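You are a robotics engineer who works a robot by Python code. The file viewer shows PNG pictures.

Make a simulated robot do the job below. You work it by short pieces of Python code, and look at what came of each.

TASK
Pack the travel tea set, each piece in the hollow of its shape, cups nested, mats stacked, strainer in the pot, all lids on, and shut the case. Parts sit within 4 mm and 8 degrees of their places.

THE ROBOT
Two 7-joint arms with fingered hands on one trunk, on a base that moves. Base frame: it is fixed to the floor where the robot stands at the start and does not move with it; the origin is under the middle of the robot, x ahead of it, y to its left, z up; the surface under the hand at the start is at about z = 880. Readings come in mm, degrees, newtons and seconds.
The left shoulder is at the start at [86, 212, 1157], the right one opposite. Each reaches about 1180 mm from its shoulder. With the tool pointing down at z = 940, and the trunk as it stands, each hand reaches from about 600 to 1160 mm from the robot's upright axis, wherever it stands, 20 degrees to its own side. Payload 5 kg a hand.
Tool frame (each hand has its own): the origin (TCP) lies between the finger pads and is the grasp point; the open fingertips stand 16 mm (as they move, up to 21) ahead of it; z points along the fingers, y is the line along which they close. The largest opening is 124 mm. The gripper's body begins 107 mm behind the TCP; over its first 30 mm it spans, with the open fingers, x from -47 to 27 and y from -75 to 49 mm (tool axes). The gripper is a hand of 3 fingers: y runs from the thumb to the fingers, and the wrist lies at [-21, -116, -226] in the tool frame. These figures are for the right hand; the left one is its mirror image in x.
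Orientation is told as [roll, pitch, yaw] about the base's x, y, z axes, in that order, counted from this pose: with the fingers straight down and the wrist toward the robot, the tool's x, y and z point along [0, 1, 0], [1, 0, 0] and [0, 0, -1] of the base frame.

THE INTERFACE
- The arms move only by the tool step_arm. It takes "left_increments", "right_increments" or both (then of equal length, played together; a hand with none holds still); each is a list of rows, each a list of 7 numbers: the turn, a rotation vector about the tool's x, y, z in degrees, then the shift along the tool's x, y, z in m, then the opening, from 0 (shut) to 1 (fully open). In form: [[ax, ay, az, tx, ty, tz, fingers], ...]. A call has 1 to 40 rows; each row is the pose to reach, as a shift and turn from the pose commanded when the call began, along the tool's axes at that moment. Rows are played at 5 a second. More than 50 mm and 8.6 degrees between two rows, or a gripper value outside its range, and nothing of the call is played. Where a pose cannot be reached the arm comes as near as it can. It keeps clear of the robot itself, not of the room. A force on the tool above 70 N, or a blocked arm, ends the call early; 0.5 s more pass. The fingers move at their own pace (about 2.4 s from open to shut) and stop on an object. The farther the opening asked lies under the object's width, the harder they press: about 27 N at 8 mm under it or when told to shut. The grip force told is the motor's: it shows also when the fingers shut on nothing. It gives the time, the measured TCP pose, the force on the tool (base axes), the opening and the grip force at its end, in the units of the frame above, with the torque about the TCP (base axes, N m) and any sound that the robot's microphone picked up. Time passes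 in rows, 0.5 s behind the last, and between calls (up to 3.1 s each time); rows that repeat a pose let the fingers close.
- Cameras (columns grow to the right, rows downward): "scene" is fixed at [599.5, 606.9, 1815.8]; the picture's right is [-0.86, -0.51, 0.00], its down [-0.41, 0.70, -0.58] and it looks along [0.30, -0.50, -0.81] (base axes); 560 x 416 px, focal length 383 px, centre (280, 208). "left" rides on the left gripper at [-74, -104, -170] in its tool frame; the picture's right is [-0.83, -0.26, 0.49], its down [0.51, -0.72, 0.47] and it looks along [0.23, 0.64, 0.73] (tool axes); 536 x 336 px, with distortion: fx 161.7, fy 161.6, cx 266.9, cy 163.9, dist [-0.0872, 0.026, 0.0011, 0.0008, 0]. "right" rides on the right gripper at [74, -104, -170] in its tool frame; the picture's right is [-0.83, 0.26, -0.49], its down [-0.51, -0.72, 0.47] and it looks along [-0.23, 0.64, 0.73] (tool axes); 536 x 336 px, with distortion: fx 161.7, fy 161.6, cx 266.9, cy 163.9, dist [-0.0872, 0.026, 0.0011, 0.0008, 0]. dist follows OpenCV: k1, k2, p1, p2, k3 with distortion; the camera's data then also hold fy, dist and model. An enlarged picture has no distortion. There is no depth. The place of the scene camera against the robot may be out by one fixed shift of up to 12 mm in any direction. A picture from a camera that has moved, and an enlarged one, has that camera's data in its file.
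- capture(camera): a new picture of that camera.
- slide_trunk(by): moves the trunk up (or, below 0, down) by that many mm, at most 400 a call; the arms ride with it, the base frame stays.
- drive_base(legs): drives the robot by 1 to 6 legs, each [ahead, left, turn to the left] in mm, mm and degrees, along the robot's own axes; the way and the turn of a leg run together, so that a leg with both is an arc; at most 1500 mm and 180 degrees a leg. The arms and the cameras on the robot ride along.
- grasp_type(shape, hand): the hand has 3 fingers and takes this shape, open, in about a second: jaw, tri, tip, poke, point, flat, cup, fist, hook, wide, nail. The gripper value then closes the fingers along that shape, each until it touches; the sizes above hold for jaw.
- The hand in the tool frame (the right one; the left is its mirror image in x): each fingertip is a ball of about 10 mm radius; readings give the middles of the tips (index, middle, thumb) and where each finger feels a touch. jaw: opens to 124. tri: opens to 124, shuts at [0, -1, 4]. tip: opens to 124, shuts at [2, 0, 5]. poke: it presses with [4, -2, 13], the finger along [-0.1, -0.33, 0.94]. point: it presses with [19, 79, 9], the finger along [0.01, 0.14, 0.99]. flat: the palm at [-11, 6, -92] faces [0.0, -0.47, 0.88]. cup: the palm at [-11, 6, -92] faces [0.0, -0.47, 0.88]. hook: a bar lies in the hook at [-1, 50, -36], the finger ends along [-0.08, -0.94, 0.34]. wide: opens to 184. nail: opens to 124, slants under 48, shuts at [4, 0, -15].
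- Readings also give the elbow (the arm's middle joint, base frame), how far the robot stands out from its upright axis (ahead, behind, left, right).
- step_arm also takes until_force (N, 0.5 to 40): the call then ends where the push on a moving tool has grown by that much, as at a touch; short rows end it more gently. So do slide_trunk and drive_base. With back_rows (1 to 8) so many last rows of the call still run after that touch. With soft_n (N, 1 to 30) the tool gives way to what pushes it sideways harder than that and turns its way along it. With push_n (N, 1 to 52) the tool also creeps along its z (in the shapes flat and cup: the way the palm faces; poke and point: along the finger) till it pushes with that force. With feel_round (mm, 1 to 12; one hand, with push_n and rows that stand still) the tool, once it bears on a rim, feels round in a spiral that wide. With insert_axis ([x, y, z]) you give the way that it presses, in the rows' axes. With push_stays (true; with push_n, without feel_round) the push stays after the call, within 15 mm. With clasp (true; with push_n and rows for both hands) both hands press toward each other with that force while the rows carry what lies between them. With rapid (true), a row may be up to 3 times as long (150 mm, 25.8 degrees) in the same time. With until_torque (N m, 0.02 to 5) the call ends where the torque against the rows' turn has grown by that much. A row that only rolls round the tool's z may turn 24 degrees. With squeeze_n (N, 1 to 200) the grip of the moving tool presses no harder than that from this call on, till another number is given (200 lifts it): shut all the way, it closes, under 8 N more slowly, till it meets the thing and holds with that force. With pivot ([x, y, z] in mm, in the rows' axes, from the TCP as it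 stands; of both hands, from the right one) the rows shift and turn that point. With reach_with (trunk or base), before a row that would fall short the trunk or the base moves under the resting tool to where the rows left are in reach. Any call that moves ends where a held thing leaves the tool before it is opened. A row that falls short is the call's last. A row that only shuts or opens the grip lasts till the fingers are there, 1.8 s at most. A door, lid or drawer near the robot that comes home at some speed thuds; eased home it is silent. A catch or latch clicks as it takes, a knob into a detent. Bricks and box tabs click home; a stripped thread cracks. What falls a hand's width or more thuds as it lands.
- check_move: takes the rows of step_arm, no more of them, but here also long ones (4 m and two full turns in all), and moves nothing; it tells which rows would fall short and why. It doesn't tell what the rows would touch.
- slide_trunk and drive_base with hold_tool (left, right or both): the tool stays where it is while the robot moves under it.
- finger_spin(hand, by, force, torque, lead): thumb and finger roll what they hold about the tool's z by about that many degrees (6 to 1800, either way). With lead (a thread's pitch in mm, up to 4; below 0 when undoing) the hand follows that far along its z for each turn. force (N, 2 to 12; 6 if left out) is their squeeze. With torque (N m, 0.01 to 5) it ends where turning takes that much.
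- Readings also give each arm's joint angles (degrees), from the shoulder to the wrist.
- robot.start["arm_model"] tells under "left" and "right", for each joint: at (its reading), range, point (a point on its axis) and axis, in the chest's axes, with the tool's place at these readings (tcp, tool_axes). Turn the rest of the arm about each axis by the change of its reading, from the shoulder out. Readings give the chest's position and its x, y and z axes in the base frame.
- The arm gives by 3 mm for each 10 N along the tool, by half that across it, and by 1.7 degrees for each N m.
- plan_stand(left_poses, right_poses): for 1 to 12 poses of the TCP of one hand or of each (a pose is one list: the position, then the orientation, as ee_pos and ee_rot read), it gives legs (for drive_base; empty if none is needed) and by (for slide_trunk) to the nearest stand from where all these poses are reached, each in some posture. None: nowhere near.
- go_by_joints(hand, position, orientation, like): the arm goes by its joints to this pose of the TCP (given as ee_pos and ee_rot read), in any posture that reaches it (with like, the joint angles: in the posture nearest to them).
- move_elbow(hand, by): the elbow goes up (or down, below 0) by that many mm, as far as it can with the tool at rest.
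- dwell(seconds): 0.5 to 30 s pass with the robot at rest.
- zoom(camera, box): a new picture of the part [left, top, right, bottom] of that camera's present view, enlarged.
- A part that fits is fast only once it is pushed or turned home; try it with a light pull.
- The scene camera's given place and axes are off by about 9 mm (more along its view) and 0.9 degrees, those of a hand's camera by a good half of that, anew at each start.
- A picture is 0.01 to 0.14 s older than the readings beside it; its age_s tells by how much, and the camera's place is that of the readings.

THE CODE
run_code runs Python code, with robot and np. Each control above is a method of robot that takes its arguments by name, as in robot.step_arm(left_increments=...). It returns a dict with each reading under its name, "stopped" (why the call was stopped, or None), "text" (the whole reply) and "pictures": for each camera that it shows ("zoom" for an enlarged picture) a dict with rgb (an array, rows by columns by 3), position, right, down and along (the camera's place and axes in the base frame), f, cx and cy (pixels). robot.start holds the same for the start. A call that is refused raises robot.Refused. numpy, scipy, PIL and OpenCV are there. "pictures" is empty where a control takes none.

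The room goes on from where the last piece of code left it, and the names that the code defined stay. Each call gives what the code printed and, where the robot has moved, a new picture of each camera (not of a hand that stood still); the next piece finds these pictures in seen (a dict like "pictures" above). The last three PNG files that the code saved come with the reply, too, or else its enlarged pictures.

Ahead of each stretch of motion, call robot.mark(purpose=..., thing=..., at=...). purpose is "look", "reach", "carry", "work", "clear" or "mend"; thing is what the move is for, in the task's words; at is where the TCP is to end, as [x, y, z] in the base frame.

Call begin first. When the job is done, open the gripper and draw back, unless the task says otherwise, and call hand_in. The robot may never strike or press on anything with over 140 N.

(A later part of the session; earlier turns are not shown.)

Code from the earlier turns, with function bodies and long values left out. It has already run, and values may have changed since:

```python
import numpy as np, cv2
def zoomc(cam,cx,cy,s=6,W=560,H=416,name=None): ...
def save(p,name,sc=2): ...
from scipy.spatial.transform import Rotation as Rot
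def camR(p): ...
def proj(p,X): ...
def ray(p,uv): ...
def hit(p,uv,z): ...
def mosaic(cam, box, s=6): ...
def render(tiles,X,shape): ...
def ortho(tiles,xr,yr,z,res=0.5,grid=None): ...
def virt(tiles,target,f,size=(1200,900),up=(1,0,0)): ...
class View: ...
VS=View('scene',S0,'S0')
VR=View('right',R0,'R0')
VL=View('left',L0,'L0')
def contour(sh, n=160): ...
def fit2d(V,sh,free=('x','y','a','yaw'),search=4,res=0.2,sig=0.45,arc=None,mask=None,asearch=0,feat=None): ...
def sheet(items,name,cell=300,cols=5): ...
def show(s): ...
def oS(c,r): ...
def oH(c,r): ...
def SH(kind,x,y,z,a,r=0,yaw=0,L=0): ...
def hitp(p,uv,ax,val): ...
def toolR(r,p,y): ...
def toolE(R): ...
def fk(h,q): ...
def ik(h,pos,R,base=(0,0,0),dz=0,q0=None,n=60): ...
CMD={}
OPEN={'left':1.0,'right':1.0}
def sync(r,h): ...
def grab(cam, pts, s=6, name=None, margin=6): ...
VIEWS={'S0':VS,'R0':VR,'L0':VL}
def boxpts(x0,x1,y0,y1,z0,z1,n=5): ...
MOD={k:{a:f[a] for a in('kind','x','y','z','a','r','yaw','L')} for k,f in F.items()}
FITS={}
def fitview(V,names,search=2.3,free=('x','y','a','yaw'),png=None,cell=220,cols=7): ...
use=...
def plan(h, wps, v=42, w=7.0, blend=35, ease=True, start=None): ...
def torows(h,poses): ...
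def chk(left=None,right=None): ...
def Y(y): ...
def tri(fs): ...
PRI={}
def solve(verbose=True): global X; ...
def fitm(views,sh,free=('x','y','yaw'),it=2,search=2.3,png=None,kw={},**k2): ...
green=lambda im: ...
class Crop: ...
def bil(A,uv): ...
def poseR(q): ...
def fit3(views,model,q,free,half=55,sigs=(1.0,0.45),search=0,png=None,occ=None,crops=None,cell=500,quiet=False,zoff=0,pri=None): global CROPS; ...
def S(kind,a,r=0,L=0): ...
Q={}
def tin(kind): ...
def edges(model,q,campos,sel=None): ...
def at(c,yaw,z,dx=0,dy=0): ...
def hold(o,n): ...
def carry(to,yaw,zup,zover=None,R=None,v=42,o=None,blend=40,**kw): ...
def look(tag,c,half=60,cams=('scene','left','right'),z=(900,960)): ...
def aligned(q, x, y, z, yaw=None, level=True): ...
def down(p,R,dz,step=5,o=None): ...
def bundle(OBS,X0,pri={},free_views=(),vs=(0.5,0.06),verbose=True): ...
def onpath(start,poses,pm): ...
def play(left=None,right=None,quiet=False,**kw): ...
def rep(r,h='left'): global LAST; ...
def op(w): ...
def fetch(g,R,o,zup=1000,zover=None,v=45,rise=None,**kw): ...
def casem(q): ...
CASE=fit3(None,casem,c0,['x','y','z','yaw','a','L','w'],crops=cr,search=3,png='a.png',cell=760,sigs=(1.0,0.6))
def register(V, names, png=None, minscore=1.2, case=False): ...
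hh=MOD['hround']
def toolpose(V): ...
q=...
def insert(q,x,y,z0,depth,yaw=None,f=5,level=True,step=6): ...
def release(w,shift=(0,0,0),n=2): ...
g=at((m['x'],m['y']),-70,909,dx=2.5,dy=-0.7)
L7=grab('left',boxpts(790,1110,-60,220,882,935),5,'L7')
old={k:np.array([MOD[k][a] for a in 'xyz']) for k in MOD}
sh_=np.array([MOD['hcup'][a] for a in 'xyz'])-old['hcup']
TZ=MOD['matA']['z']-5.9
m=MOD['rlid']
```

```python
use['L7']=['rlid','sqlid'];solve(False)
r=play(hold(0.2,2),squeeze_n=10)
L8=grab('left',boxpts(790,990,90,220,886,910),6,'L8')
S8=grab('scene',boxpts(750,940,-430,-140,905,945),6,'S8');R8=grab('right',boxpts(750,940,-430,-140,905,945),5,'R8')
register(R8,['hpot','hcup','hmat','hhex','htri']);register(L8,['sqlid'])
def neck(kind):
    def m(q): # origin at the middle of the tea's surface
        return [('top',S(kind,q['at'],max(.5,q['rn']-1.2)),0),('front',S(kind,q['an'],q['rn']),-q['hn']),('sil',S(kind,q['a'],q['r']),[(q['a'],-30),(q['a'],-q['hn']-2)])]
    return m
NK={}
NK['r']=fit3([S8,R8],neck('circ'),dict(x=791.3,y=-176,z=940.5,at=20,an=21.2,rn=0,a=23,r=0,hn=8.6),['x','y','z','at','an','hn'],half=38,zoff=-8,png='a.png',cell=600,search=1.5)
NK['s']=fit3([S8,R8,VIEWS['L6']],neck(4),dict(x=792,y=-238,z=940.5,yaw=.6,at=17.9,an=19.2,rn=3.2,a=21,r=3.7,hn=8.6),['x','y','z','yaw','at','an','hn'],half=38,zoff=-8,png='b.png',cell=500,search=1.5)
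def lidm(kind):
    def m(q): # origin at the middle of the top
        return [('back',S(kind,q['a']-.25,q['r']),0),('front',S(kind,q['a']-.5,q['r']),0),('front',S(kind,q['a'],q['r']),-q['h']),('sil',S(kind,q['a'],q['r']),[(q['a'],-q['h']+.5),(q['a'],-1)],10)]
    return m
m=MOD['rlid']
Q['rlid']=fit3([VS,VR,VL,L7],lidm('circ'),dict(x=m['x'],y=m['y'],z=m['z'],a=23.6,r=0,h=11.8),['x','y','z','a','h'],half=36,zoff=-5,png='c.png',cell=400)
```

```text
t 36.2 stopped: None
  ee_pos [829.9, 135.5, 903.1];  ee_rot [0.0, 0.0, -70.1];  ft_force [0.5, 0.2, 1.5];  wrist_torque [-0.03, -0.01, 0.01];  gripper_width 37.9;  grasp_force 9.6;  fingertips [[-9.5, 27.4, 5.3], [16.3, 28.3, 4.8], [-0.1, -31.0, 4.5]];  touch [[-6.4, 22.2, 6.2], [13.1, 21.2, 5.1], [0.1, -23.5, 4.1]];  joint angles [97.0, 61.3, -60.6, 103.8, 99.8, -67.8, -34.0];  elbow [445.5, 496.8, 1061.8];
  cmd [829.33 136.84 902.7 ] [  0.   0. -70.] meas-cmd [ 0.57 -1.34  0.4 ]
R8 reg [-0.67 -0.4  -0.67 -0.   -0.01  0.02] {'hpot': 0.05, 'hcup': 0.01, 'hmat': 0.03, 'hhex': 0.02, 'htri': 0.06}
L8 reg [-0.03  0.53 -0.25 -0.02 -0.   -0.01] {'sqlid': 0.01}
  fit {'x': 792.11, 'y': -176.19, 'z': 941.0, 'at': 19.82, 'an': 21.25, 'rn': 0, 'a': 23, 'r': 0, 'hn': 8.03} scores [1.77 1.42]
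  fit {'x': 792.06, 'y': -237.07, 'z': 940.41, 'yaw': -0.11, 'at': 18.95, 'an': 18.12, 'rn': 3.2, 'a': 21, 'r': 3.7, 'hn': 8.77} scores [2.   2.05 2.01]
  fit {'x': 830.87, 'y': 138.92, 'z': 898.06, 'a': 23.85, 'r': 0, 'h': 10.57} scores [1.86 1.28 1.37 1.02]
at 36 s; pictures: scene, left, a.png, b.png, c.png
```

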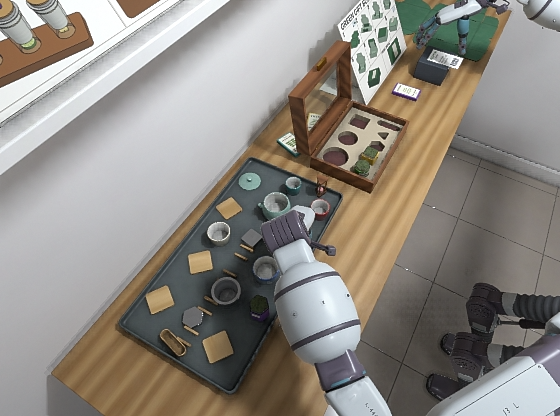

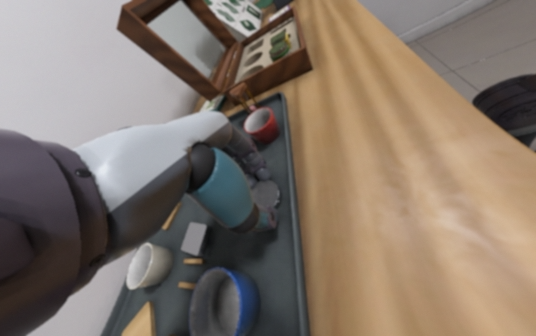

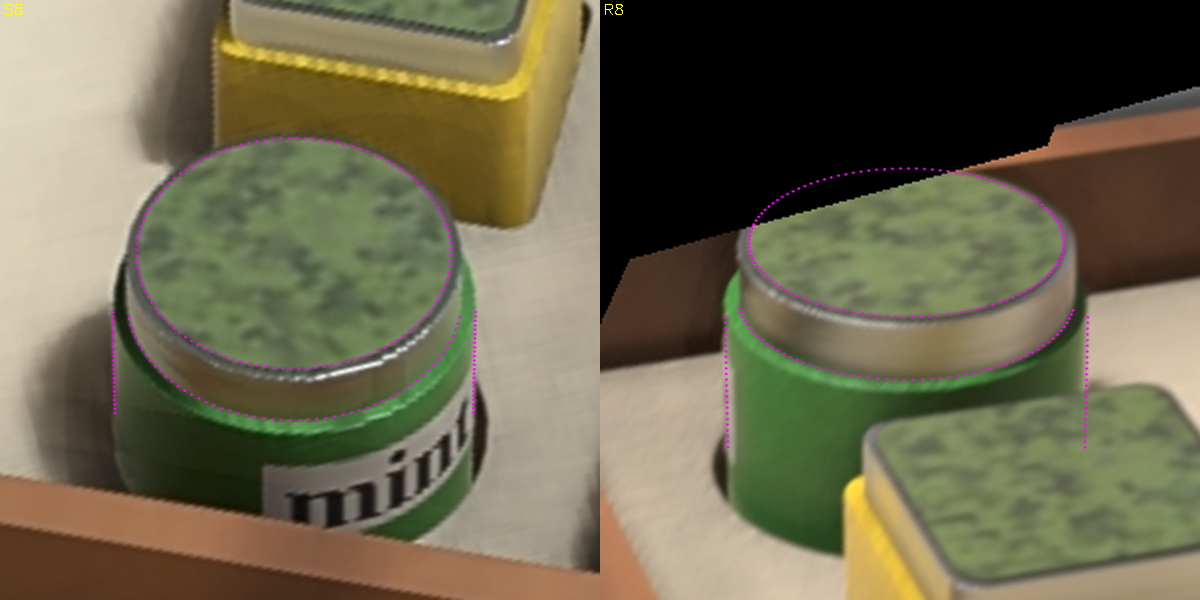

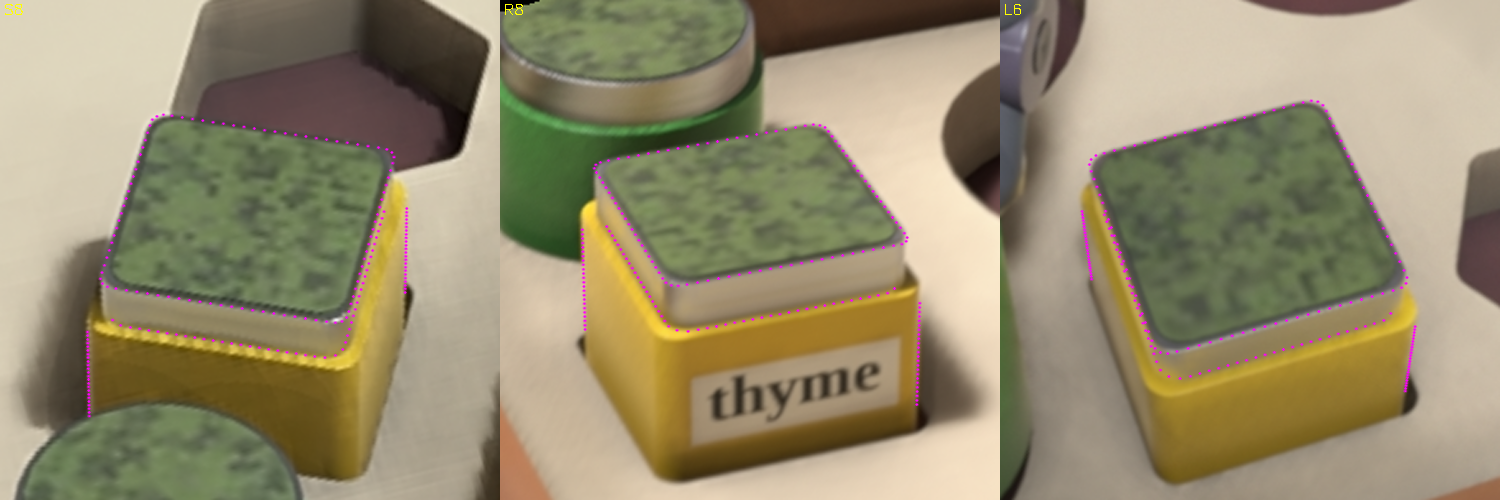

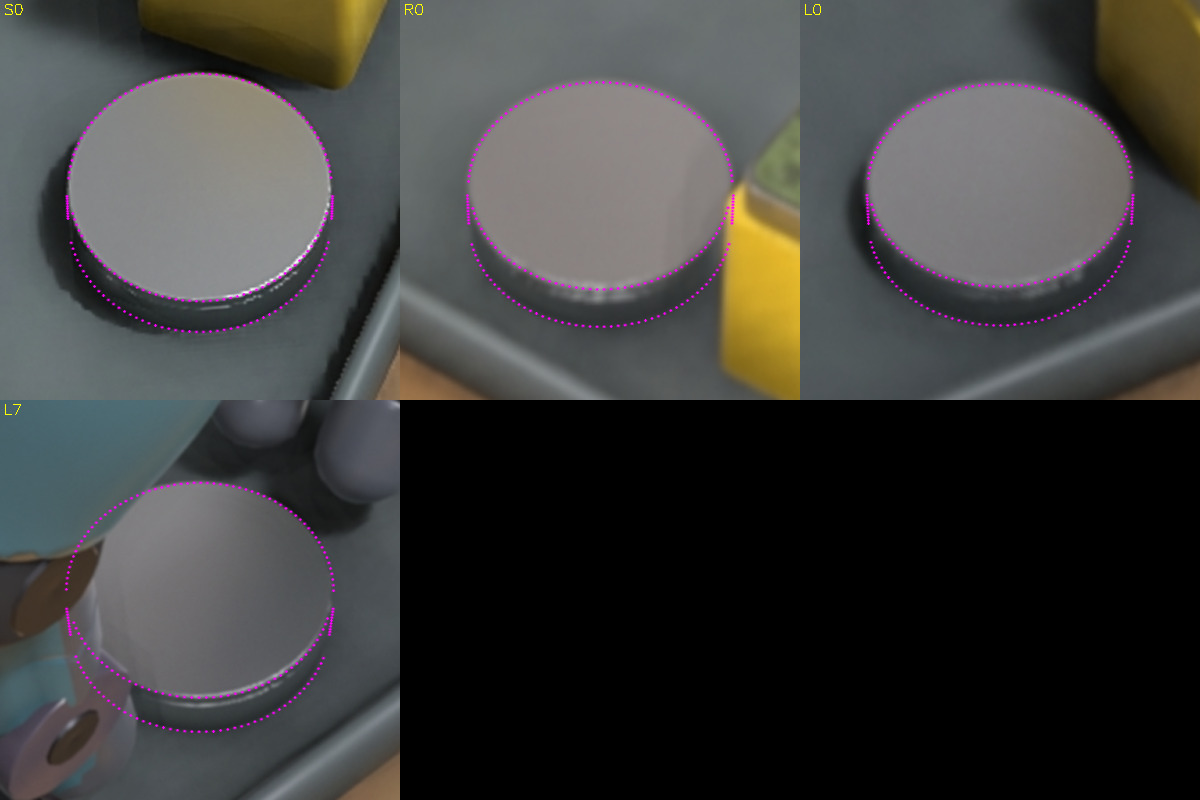

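```python
qg=fit3([L8],lidm('circ'),Q['rlid'],['x','y'],half=36,zoff=-5,search=0)
def inhand(V,q):
    pt,Rt=toolpose(V);return Rt.T@(np.array([q['x'],q['y'],q['z']])-pt),Rt.T@poseR(q)
def predict(V,ih,q):
    pt,Rt=toolpose(V);x=pt+Rt@ih[0];R=Rt@ih[1];yaw,ry,rx=Rot.from_matrix(R).as_euler('zyx',degrees=True)
    out=dict(q,x=x[0],y=x[1],z=x[2],yaw=yaw,rx=rx,ry=ry);print('  predicted',x,np.array([rx,ry,yaw]));return out
IH=inhand(L8,qg);print(IH[0])
n=NK['r'];g=at((n['x'],n['y']),-10,941+11+4+IH[0][2],dx=IH[0][0],dy=IH[0][1])
robot.mark(purpose='carry',thing='the round lid',at=(g-[0,0,13]).tolist())
p=CMD['left'][0]
pl=plan('left',[((p[0],p[1],995),None),((g[0],g[1],995),Y(-10)),(g,Y(-10))],v=42,blend=40)
pr=plan('right',[((767,-684,1040),Y(32))],w=2)
r=play(pl,pr)
vs=look('9',(n['x'],n['y']),z=(905,975))
register(vs[1],['hcup','hmat','hhex','htri','hscoop']);register(vs[2],['hcup','hmat','hhex','htri'])
q0=predict(vs[1],IH,qg)
q=fit3(vs,lidm('circ'),q0,['x','y','z','rx','ry'],zoff=-8,half=42,search=1.5,png='a.png',cell=520)
```

```text
fit {'x': 831.52, 'y': 137.24, 'z': 898.06, 'a': 23.85, 'r': 0, 'h': 10.57} scores [0.87]
[2.47 0.61 5.18]
t 39.5 stopped: None
  ee_pos [790.9, -180.3, 961.2];  ee_rot [-0.2, 0.2, -10.2];  ft_force [0.2, 0.5, -0.9];  wrist_torque [0.03, 0.02, 0.03];  gripper_width 37.0;  grasp_force 10.3;  fingertips [[-9.5, 27.4, 5.3], [14.8, 28.4, 5.4], [-0.1, -31.0, 4.5]];  touch [[-5.0, 21.5, 4.9], [13.1, 21.1, 5.5], [0.2, -23.3, 4.9]];  joint angles [111.0, 28.4, -73.6, 119.3, 50.1, -94.8, 72.7];  elbow [638.8, 291.4, 1079.3];
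  cmd [ 791.08 -178.52  961.18] [  0.   0. -10.] meas-cmd [-0.18 -1.78  0.02]
t 39.5 stopped: None
  ee_pos [767.9, -684.8, 1039.3];  ee_rot [0.0, 0.2, 31.8];  ft_force [-0.1, -0.2, -0.6];  wrist_torque [0.03, -0.03, 0.0];  gripper_width 123.5;  grasp_force 0.1;  fingertips [[9.2, 71.1, 4.5], [-15.7, 72.0, 5.2], [0.2, -71.9, 2.0]];  touch None;  joint angles [96.5, 88.4, -50.0, 99.3, 104.9, -69.5, -21.9];  elbow [255.5, -807.4, 1160.3];
  cmd [ 767. -684. 1040.] [ 0.  0. 32.] meas-cmd [ 0.9 -0.8 -0.7]
L9 reg [ 0.12  0.08 -0.62  0.01  0.01 -0.02] {'hcup': 0.01, 'hmat': 0.01, 'hhex': 0.01, 'htri': 0.07, 'hscoop': 0.06}
R9 reg [ 0.11  1.06 -0.62 -0.02  0.02 -0.03] {'hcup': 0.03, 'hmat': 0.07, 'hhex': 0.06, 'htri': 0.05}
  predicted [ 791.24 -176.7   955.4 ] [-0.07  0.3  60.16]
  fit {'x': 791.2, 'y': -176.55, 'z': 954.95, 'a': 23.85, 'r': 0, 'h': 10.57, 'yaw': np.float64(60.16), 'rx': 0.96, 'ry': -0.38} scores [0.49 0.86 1.18]
at 39 s; pictures: scene, right, left, a.png
```

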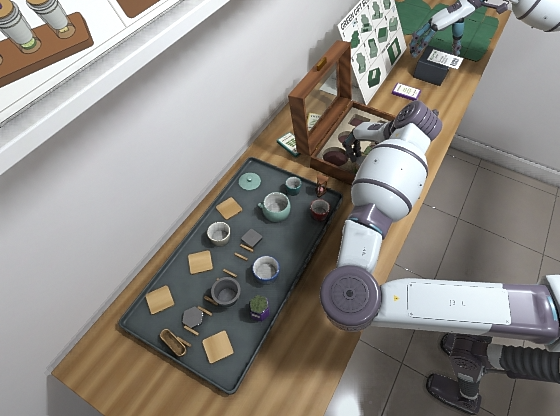

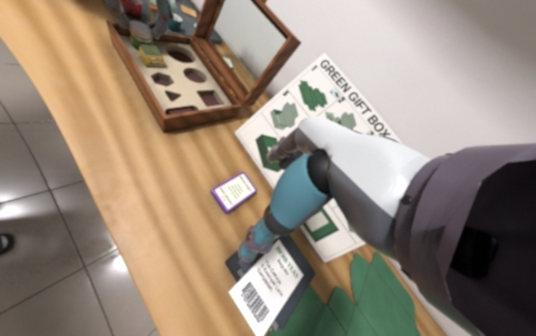

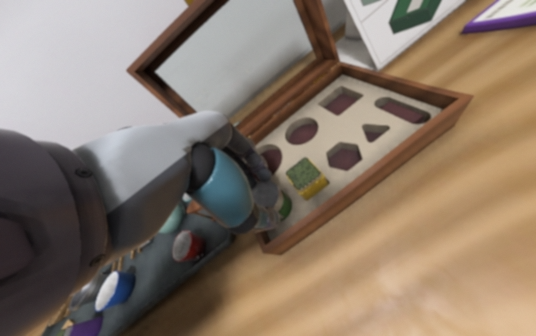

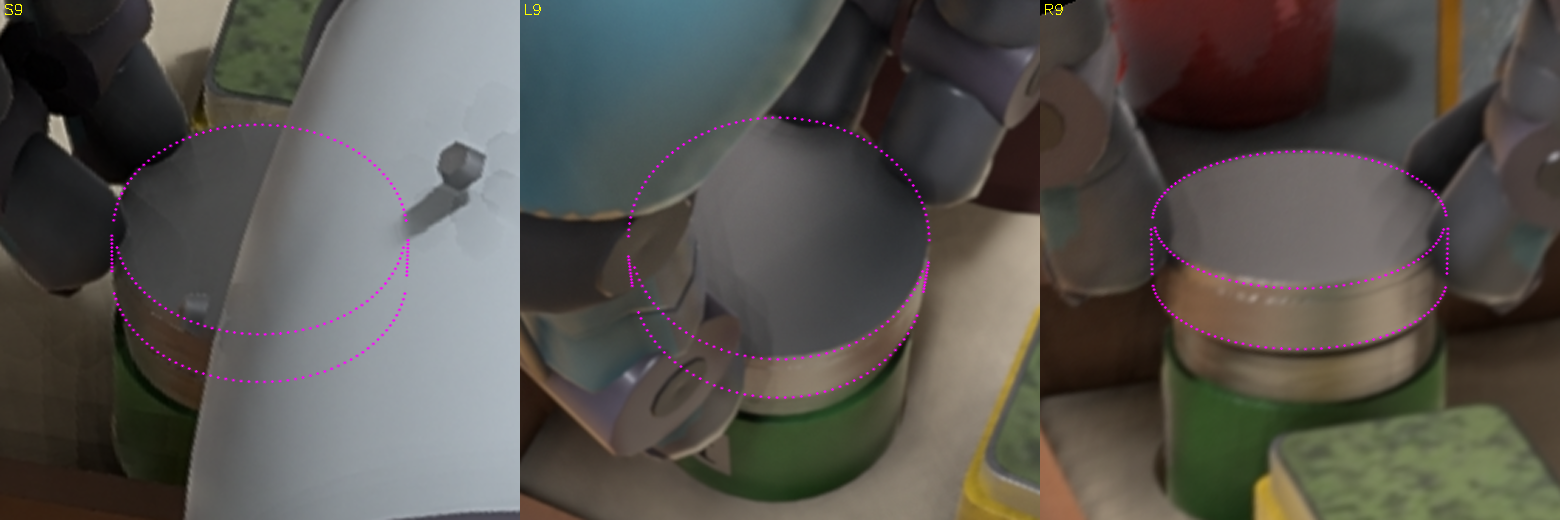

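```python
q.update(z=955.1,rx=0.45,ry=0,y=-176.6)
r=insert(q,n['x'],n['y'],953.3,14,f=6,step=3.5)
```

```text
t 41.5 stopped: stopped in row 6 (left hand): the force on the tool changed by as much as was asked; the commanded pose now lies on the row's line, as far along as the tool got
  ee_pos [791.0, -177.5, 948.0];  ee_rot [-0.4, -0.3, -10.0];  ft_force [0.6, 0.3, 1.6];  wrist_torque [0.02, -0.05, 0.02];  gripper_width 37.0;  grasp_force 10.2;  fingertips [[-9.5, 27.4, 5.3], [14.8, 28.4, 5.4], [1.3, -30.7, 4.5]];  touch [[-6.4, 20.3, 5.0], [12.7, 21.5, 4.5], [1.0, -21.8, 4.0]];  joint angles [109.8, 28.9, -73.9, 119.7, 48.5, -93.9, 72.8];  elbow [636.0, 295.5, 1070.0];
  cmd [ 791.99 -178.06  948.  ] [ -0.44  -0.08 -10.  ] meas-cmd [-0.99  0.56  0.  ]
  piece now at z 941.9
at 41 s; pictures: scene, left
```

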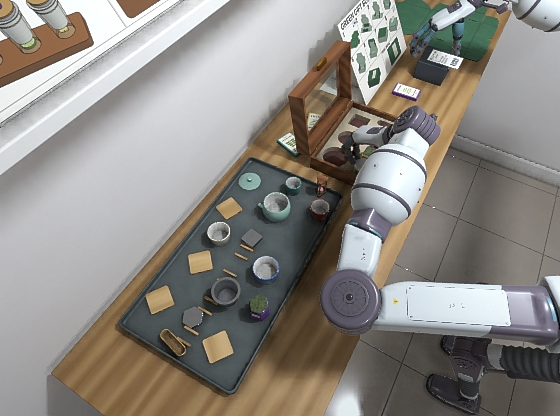

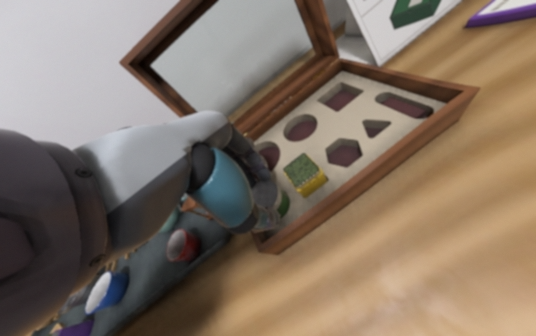

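```python
vs=look('10',(n['x'],n['y']),z=(905,960),cams=('left','right'))
register(vs[0],['hcup','hmat','hhex','htri','hscoop']);register(vs[1],['hcup','hmat','hhex','htri'])
q=fit3(vs,lidm('circ'),dict(q,x=n['x'],y=n['y'],z=943),['x','y','z','rx','ry'],zoff=-8,half=42,search=1.5,png='a.png',cell=600)
robot.mark(purpose='work',thing='the round lid',at=(CMD['left'][0]-[0,0,3]).tolist())
r=play(down(*CMD['left'],7,1.2),until_force=13)
```

```text
L10 reg [-0.08  0.11 -0.56 -0.04 -0.01 -0.06] {'hcup': 0.03, 'hmat': 0.08, 'hhex': 0.04, 'htri': 0.07, 'hscoop': 0.06}
R10 reg [ 0.1   1.26 -0.54 -0.02  0.01 -0.04] {'hcup': 0.03, 'hmat': 0.07, 'hhex': 0.06, 'htri': 0.04}
  fit {'x': 791.85, 'y': -175.22, 'z': 945.1, 'a': 23.85, 'r': 0, 'h': 10.57, 'yaw': np.float64(60.16), 'rx': 1.01, 'ry': 0.79} scores [0.94 1.22]
t 43.0 stopped: None
  ee_pos [792.8, -178.7, 945.8];  ee_rot [-0.5, -0.3, -10.1];  ft_force [-1.4, -0.9, 8.9];  wrist_torque [-0.01, 0.01, -0.01];  gripper_width 37.3;  grasp_force 9.9;  fingertips [[-9.5, 27.4, 5.3], [14.8, 28.4, 5.4], [1.3, -30.7, 4.5]];  touch [[-6.3, 20.9, 5.4], [12.7, 21.4, 4.7], [0.7, -24.0, 4.5]];  joint angles [109.4, 28.9, -74.0, 119.5, 48.2, -93.6, 72.7];  elbow [634.1, 294.4, 1068.9];
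  cmd [ 791.99 -178.06  941.  ] [ -0.44  -0.08 -10.  ] meas-cmd [ 0.81 -0.64  4.8 ]
at 43 s; pictures: scene, a.png
```

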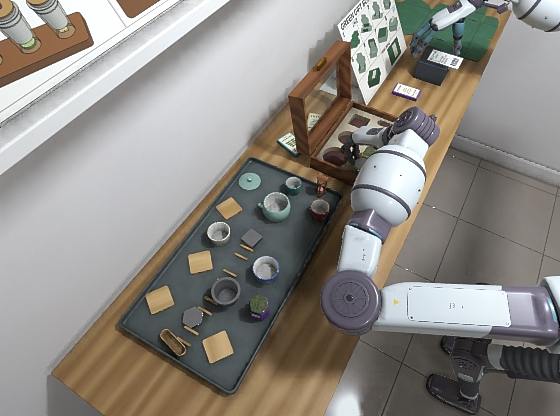

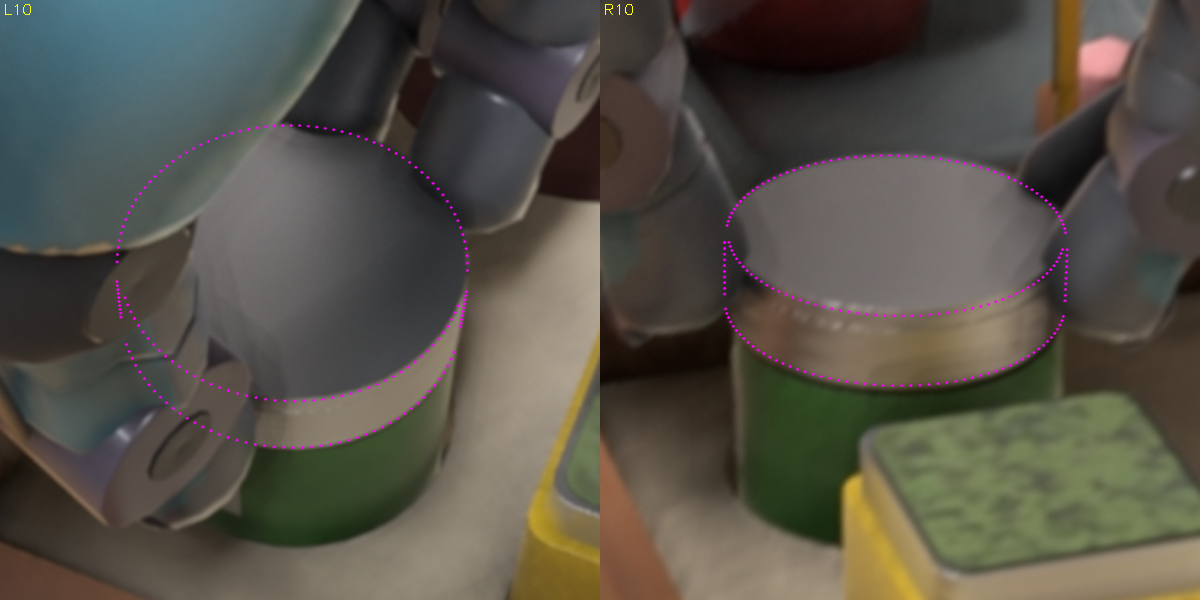

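```python
print(r['text'])
vs=look('11',(n['x'],n['y']),z=(905,960),cams=('left','right'))
register(vs[0],['hcup','hmat','hhex','htri','hscoop']);register(vs[1],['hcup','hmat','hhex','htri'])
q=fit3(vs,lidm('circ'),dict(q,z=944),['x','y','z','rx','ry'],zoff=-8,half=42,search=1.5,png='a.png',cell=600)
print(toolpose(vs[0])[0],toolpose(VIEWS['L10'])[0],toolpose(VIEWS['L9'])[0])
```

```text
time: 43.0
left_ee_pos: [792.8, -178.7, 945.8]
left_ee_rot: [-0.5, -0.3, -10.1]
left_ft_force: [-1.4, -0.9, 8.9]
left_wrist_torque: [-0.01, 0.01, -0.01]
left_gripper_width: 37.3
left_grasp_force: 9.9
left_shape: jaw
left_fingertips: [[-9.5, 27.4, 5.3], [14.8, 28.4, 5.4], [1.3, -30.7, 4.5]]
left_touch: [[-6.3, 20.9, 5.4], [12.7, 21.4, 4.7], [0.7, -24.0, 4.5]]
left_joint angles: [109.4, 28.9, -74.0, 119.5, 48.2, -93.6, 72.7]
left_elbow: [634.1, 294.4, 1068.9]
right_ee_pos: [767.4, -683.0, 1041.8]
right_ee_rot: [0.0, 0.2, 31.8]
right_ft_force: [0.2, 0.3, -0.5]
right_wrist_torque: [-0.01, -0.03, 0.0]
right_gripper_width: 123.5
right_grasp_force: 0.1
right_shape: jaw
right_fingertips: [[9.2, 71.1, 4.5], [-15.7, 72.0, 5.2], [0.2, -71.9, 2.0]]
right_joint angles: [96.5, 88.4, -50.0, 99.3, 104.9, -69.5, -21.9]
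right_elbow: [255.5, -807.4, 1160.3]
left joints allow a turn about the tool's z of: [240.0, -100.0]
trunk travel left (down, up): [-349.0, 214.0]
robot x, y, heading: [121.2, -118.6, 0.0]
stands out: [750.0, 285.0, 495.0, 780.0]
chest position: [189.7, -119.8, 1167.8]
chest axes: [[0.843, -0.0001, -0.5378], [0.0001, 1.0, 0.0], [0.5378, 0.0, 0.843]]
L11 reg [-0.5  -0.26  0.13 -0.01 -0.02 -0.04] {'hcup': 0.01, 'hmat': 0.04, 'hhex': 0.02, 'htri': 0.05, 'hscoop': 0.06}
R11 reg [ 0.62  0.56 -0.02 -0.01  0.06  0.  ] {'hcup': 0.06, 'hmat': 0.03, 'hhex': 0.04, 'htri': 0.05}
  fit {'x': 792.27, 'y': -175.25, 'z': 944.89, 'a': 23.85, 'r': 0, 'h': 10.57, 'yaw': np.float64(60.16), 'rx': 1.08, 'ry': 0.37} scores [0.95 1.27]
[ 791.22 -178.02  946.49] [ 790.67 -177.96  949.09] [ 790.23 -179.04  960.58]
at 43 s; pictures: a.png
```

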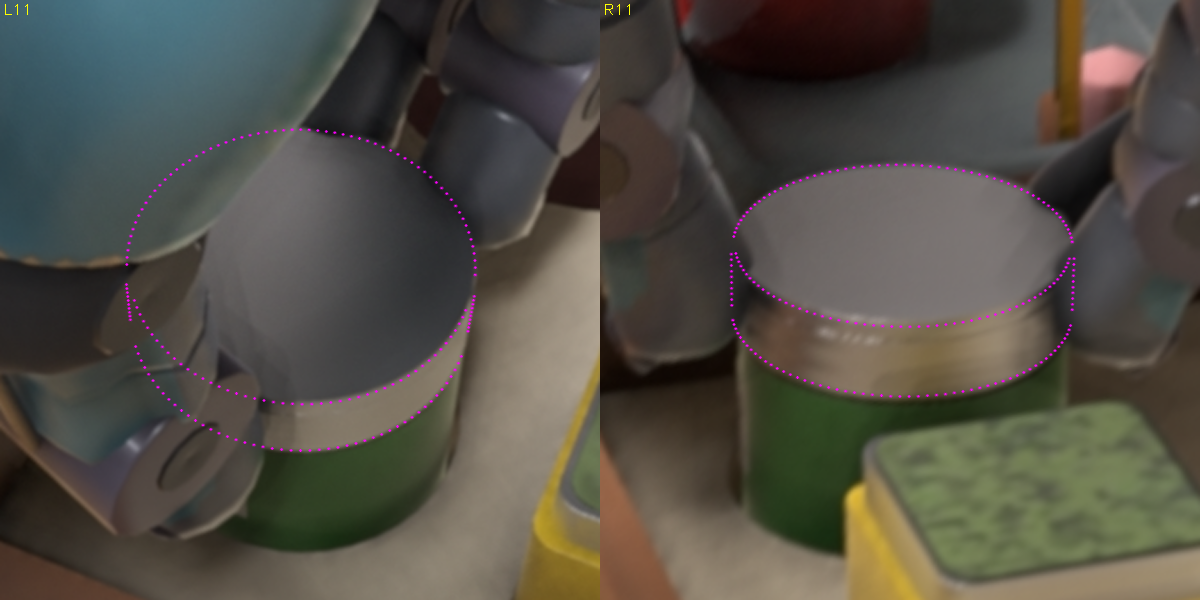

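```python
r=play(hold(0.0,2)+[(a,b,0.0) for a,b,_ in down(*CMD['left'],6,1.2)],squeeze_n=27,until_force=15)
vs=look('12',(n['x'],n['y']),z=(905,960),cams=('left','right'))
register(vs[0],['hcup','hmat','hhex','htri','hscoop']);register(vs[1],['hcup','hmat','hhex','htri'])
q=fit3(vs,lidm('circ'),dict(q,z=944),['x','y','z','rx','ry'],zoff=-8,half=42,search=1.5,png='a.png',cell=600)
print(toolpose(vs[0])[0])
```

```text
t 44.7 stopped: None
  ee_pos [790.9, -178.0, 943.7];  ee_rot [-0.6, -0.5, -10.1];  ft_force [0.8, -0.2, 14.8];  wrist_torque [0.01, -0.08, -0.02];  gripper_width 35.3;  grasp_force 26.8;  fingertips [[-9.6, 26.4, 4.9], [14.9, 28.6, 5.7], [-0.4, -29.1, 3.7]];  touch [[-7.1, 20.6, 4.9], [12.7, 21.6, 5.4], [-0.3, -22.8, 3.8]];  joint angles [109.2, 28.9, -74.1, 119.6, 47.7, -93.5, 72.8];  elbow [631.9, 295.6, 1066.8];
  cmd [ 791.99 -178.06  935.  ] [ -0.44  -0.08 -10.  ] meas-cmd [-1.09  0.06  8.7 ]
  | heard: snap
L12 reg [-0.39  0.62 -0.23  0.01 -0.03 -0.  ] {'hcup': 0.03, 'hmat': 0.07, 'hhex': 0.03, 'htri': 0.06, 'hscoop': 0.0}
R12 reg [ 0.62  0.55 -0.02 -0.01  0.07 -0.  ] {'hcup': 0.05, 'hmat': 0.04, 'hhex': 0.04, 'htri': 0.06}
  fit {'x': 792.43, 'y': -175.4, 'z': 943.88, 'a': 23.85, 'r': 0, 'h': 10.57, 'yaw': np.float64(60.16), 'rx': 0.98, 'ry': 0.03} scores [0.98 1.23]
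[ 790.9  -178.08  944.16]
at 45 s; pictures: scene, a.png
```

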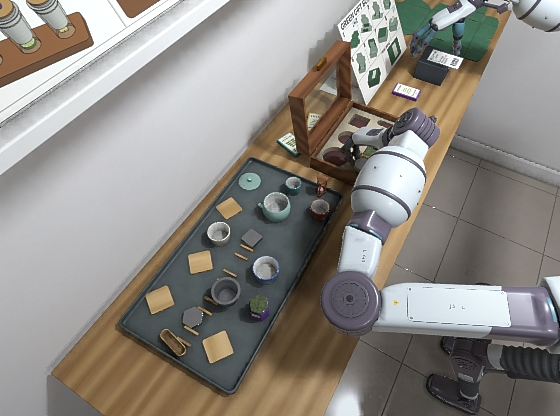

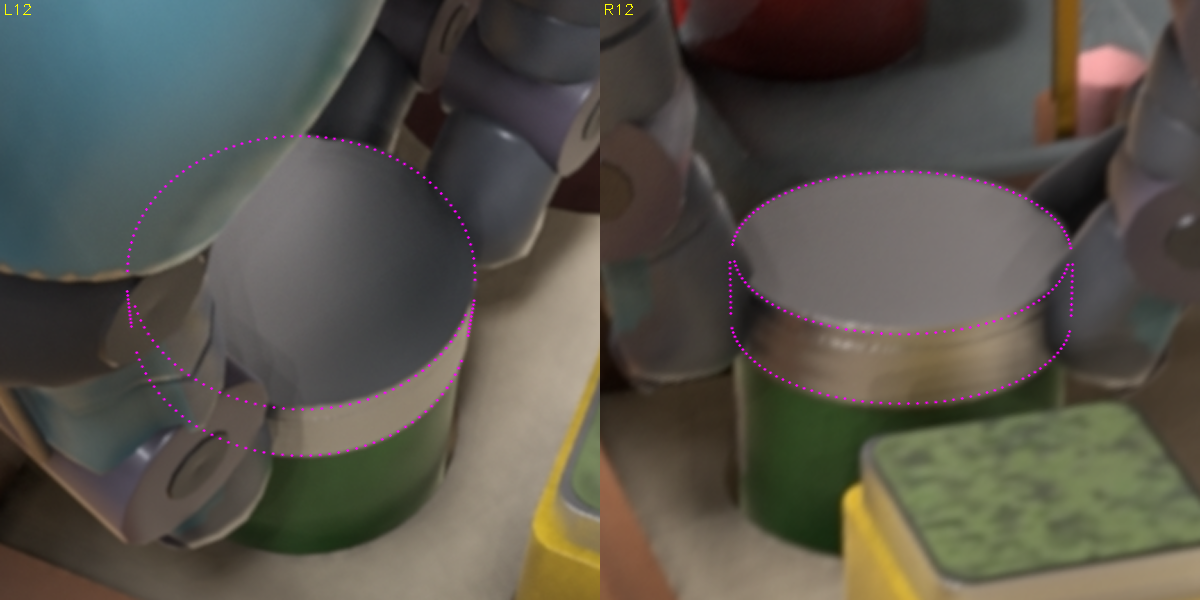

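```python
robot.mark(purpose='clear',thing='the round lid',at=[792,-178,990])
p,R=CMD['left'];p=np.array([p[0],p[1],944.2])
r=play([(p,R,0.0),(p,R,op(50)),(p,R,op(50))],squeeze_n=10)
m=MOD['sqlid'];g=at((m['x'],m['y']),m['yaw'],903.2,dx=3.5,dy=-0.8)
robot.mark(purpose='reach',thing='the square lid',at=g.tolist())
r=fetch(g,Y(m['yaw']),op(51),1000,990)
L13=grab('left',boxpts(915,1110,-20,230,886,905),6,'L13')
register(L13,['matC','potlid'])
Q['sqlid']=fit3([VS,VR,VL,L7,L13],lidm(4),dict(x=m['x'],y=m['y'],z=m['z'],yaw=m['yaw'],a=21.8,r=4.4,h=10.6),['x','y','z','yaw','a','h','r'],half=38,zoff=-5,png='a.png',cell=400)
print(inhand(L13,Q['sqlid'])[0])
```

```text
t 46.3 stopped: None
  ee_pos [791.3, -178.1, 943.7];  ee_rot [-0.4, -0.1, -10.1];  ft_force [-0.1, 0.6, -0.2];  wrist_torque [-0.05, 0.01, 0.0];  gripper_width 50.0;  grasp_force 0.1;  fingertips [[-8.5, 35.7, 5.2], [15.7, 36.0, 4.8], [-0.1, -37.1, 4.0]];  touch None;  joint angles [109.2, 28.8, -73.9, 119.6, 48.1, -93.8, 72.7];  elbow [635.9, 293.4, 1066.9];
  cmd [ 791.99 -178.06  944.2 ] [ -0.44  -0.08 -10.  ] meas-cmd [-0.69 -0.04 -0.5 ]
t 49.6 stopped: None
  ee_pos [953.6, 185.0, 903.2];  ee_rot [0.2, 0.0, -8.8];  ft_force [0.8, 0.0, 0.4];  wrist_torque [-0.03, 0.02, -0.03];  gripper_width 50.2;  grasp_force 0.1;  fingertips [[-8.5, 35.7, 5.2], [15.7, 36.0, 4.8], [0.4, -36.6, 4.7]];  touch None;  joint angles [102.0, 56.8, -65.7, 99.6, 60.5, -66.9, 33.3];  elbow [481.5, 475.1, 1071.0];
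  cmd [953.72 185.15 903.2 ] [ 0.    0.   -8.81] meas-cmd [-0.12 -0.15  0.  ]
L13 reg [-1.15  0.49 -0.3  -0.01 -0.04  0.05] {'matC': 0.1, 'potlid': 0.08}
  fit {'x': 953.35, 'y': 188.69, 'z': 898.32, 'yaw': -8.66, 'a': 22.09, 'r': 6.01, 'h': 10.72} scores [1.72 1.5  1.51 1.78 0.85]
[3.44 0.28 5.82]
at 50 s; pictures: scene, left, a.png
```

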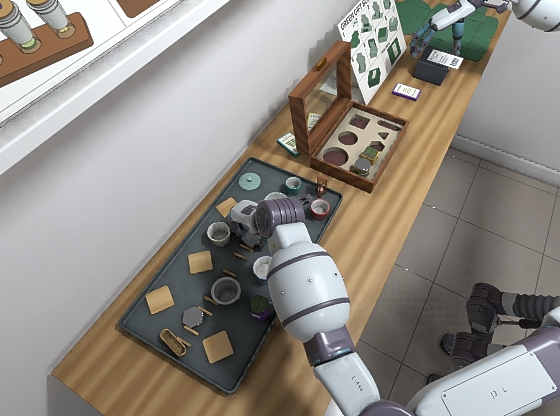

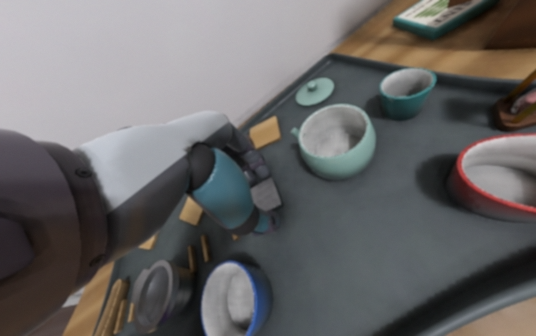

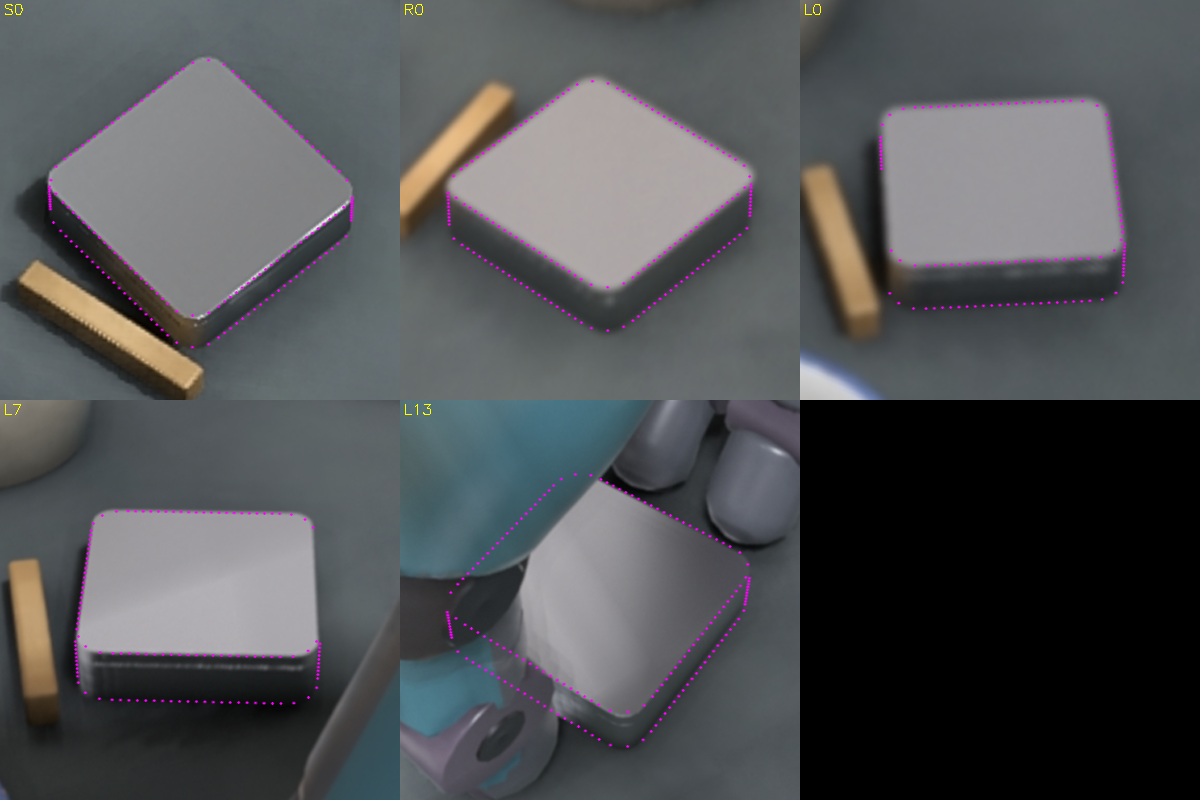

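```python
Q['sqlid'].update(r=4.8,a=21.95)
p,R=CMD['left'];r=play([(p-[0,0,0.8],R,0.0)]*2,squeeze_n=10)
S14=grab('scene',boxpts(760,830,-270,-145,905,950),6,'S14');R14=grab('right',boxpts(750,940,-430,-140,905,945),5,'R14');register(R14,['hpot','hcup','hmat','hhex','htri'])
NK['s']=fit3([S14,R14,VIEWS['L12']],neck(4),dict(NK['s'],at=17.8,an=19.2,hn=8.1,z=940.8),['x','y','z','yaw'],half=38,zoff=-8,png='b.png',cell=500,sigs=(0.45,))
n=NK['s'];g=at((n['x'],n['y']),n['yaw'],941+11+4+5,dx=3.5,dy=-0.5)
robot.mark(purpose='carry',thing='the square lid',at=(g-[0,0,13]).tolist())
r=carry(g,n['yaw'],1000,995)
vs=look('15',(n['x'],n['y']),z=(905,975))
register(vs[1],['hcup','hmat','hhex','htri','hscoop']);register(vs[2],['hcup','hmat','hhex','htri'])
q0=predict(vs[1],(np.array([3.5,0,5]),Y(0).T),Q['sqlid'])
q=fit3(vs,lidm(4),q0,['x','y','z','rx','ry','yaw'],zoff=-8,half=42,search=1.5,png='a.png',cell=520)
```

```text
t 50.9 stopped: None
  ee_pos [953.7, 185.0, 902.1];  ee_rot [0.2, 0.0, -8.8];  ft_force [0.3, 0.9, 0.2];  wrist_torque [-0.01, 0.02, 0.03];  gripper_width 39.6;  grasp_force 9.9;  fingertips [[-8.4, 28.4, 4.9], [15.5, 29.1, 5.2], [-0.3, -30.1, 2.6]];  touch [[-7.7, 21.7, 4.7], [14.8, 21.8, 4.8], [0.3, -22.3, 4.3]];  joint angles [102.0, 56.8, -65.7, 99.6, 60.4, -66.9, 33.4];  elbow [484.5, 476.0, 1069.5];
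  cmd [953.72 185.15 902.4 ] [ 0.    0.   -8.81] meas-cmd [-0.02 -0.15 -0.3 ]
R14 reg [ 0.12  0.07  0.29 -0.02  0.02 -0.01] {'hpot': 0.01, 'hcup': 0.01, 'hmat': 0.01, 'hhex': 0.03, 'htri': 0.02}
  fit {'x': 792.16, 'y': -237.02, 'z': 941.17, 'yaw': 0.16, 'at': 17.8, 'an': 19.2, 'rn': 3.2, 'a': 21, 'r': 3.7, 'hn': 8.1} scores [1.74 1.73 1.71]
t 54.2 stopped: stopped in row 15 (left hand): the held thing left the tool; the commanded pose is now the measured one
  ee_pos [813.4, -181.4, 997.4];  ee_rot [0.0, -0.1, -1.0];  ft_force [-0.7, 0.5, -0.4];  wrist_torque [-0.07, 0.0, -0.01];  gripper_width 25.2;  grasp_force 0.1;  fingertips [[-8.6, 22.5, 5.2], [14.8, 20.7, 5.2], [0.7, -22.6, 3.0]];  touch None;  joint angles [113.5, 24.6, -71.9, 114.8, 50.4, -101.7, 78.0];  elbow [651.3, 261.0, 1101.1];
  cmd [ 813.4 -181.4  997.4] [ 0.  -0.1 -1. ] meas-cmd [0. 0. 0.]
L15 reg [-0.97  0.32  0.23  0.14  0.15  0.08] {'hcup': 0.19, 'hmat': 0.31, 'hhex': 0.25, 'htri': 0.97, 'hscoop': 0.23}
R15 reg [ 0.09  0.16  0.48 -0.02  0.02 -0.01] {'hcup': 0.01, 'hmat': 0.01, 'hhex': 0.04, 'htri': 0.02}
  predicted [ 813.6  -181.94  992.71] [ 0.45 -0.14 -1.21]
  fit {'x': 811.0, 'y': -183.29, 'z': 997.91, 'yaw': -3.07, 'a': 21.95, 'r': 4.8, 'h': 10.72, 'rx': 8.97, 'ry': -11.96} scores [0.19 0.54 0.72]
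at 55 s; pictures: scene, left, b.png, a.png
```

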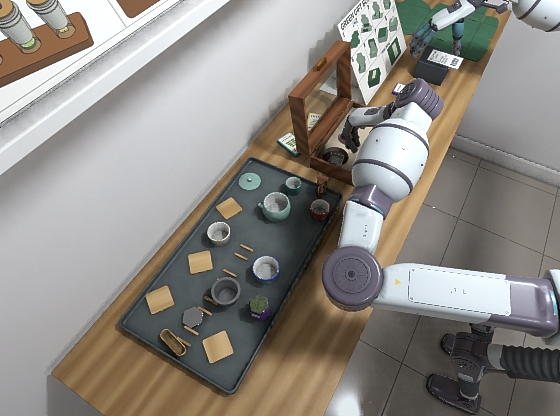

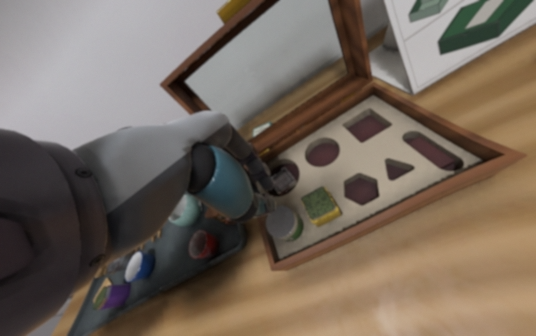

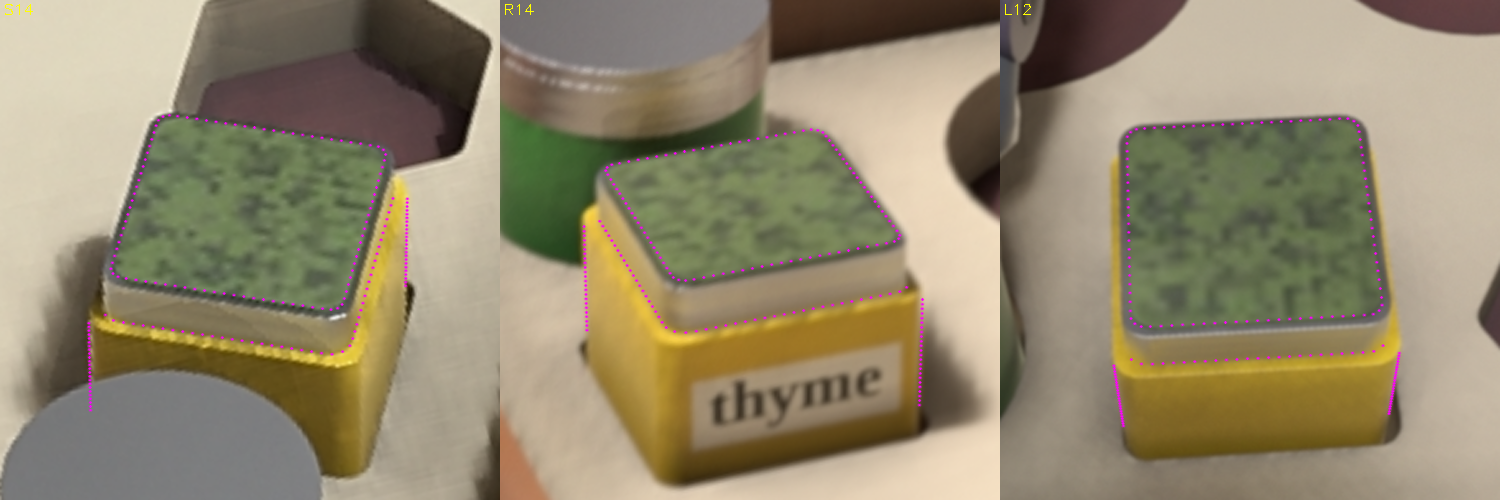

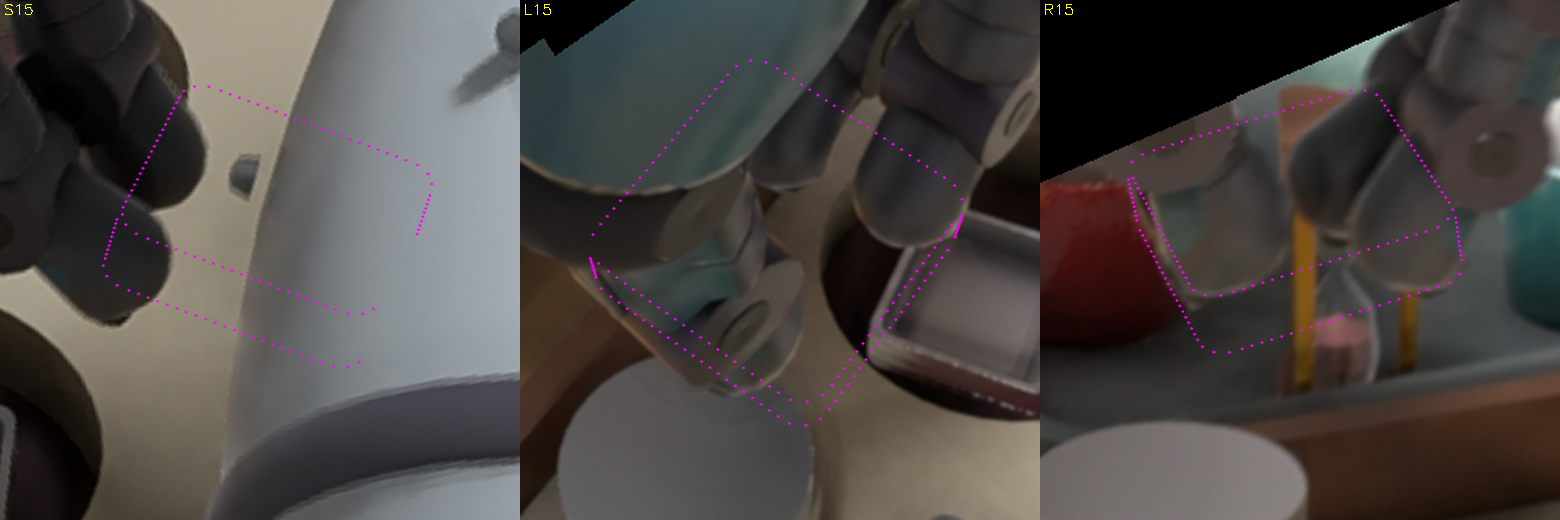

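```python
vs=look('16',(887,-193),half=60,z=(885,915))
def views_sheet(vs,c,png='a.png',res=0.25,n=520,cols=3):
    sheet([(V.name,virt(V.T(),c,np.linalg.norm(V.pose()[0]-np.array(c))/res,(n,n),up=(0,0,1))['rgb']) for V in vs],png,n,cols)
register(vs[1],['hcup','hmat','hhex','htri','hscoop']);register(vs[2],['hcup','hmat','hhex','htri'])
views_sheet(vs,(887,-193,900))
sheet([(V.name,ortho(V.T(),(832,942),(-248,-138),899,0.2,20)) for V in vs],'b.png',520,3)
```

```text
L16 reg [-0.25  0.76 -0.81 -0.05 -0.01 -0.04] {'hcup': 0.02, 'hmat': 0.06, 'hhex': 0.06, 'htri': 0.07, 'hscoop': 0.08}
R16 reg [ 0.01 -0.01  0.45 -0.01  0.02 -0.01] {'hcup': 0.0, 'hmat': 0.03, 'hhex': 0.04, 'htri': 0.01}
at 55 s; pictures: a.png, b.png
```

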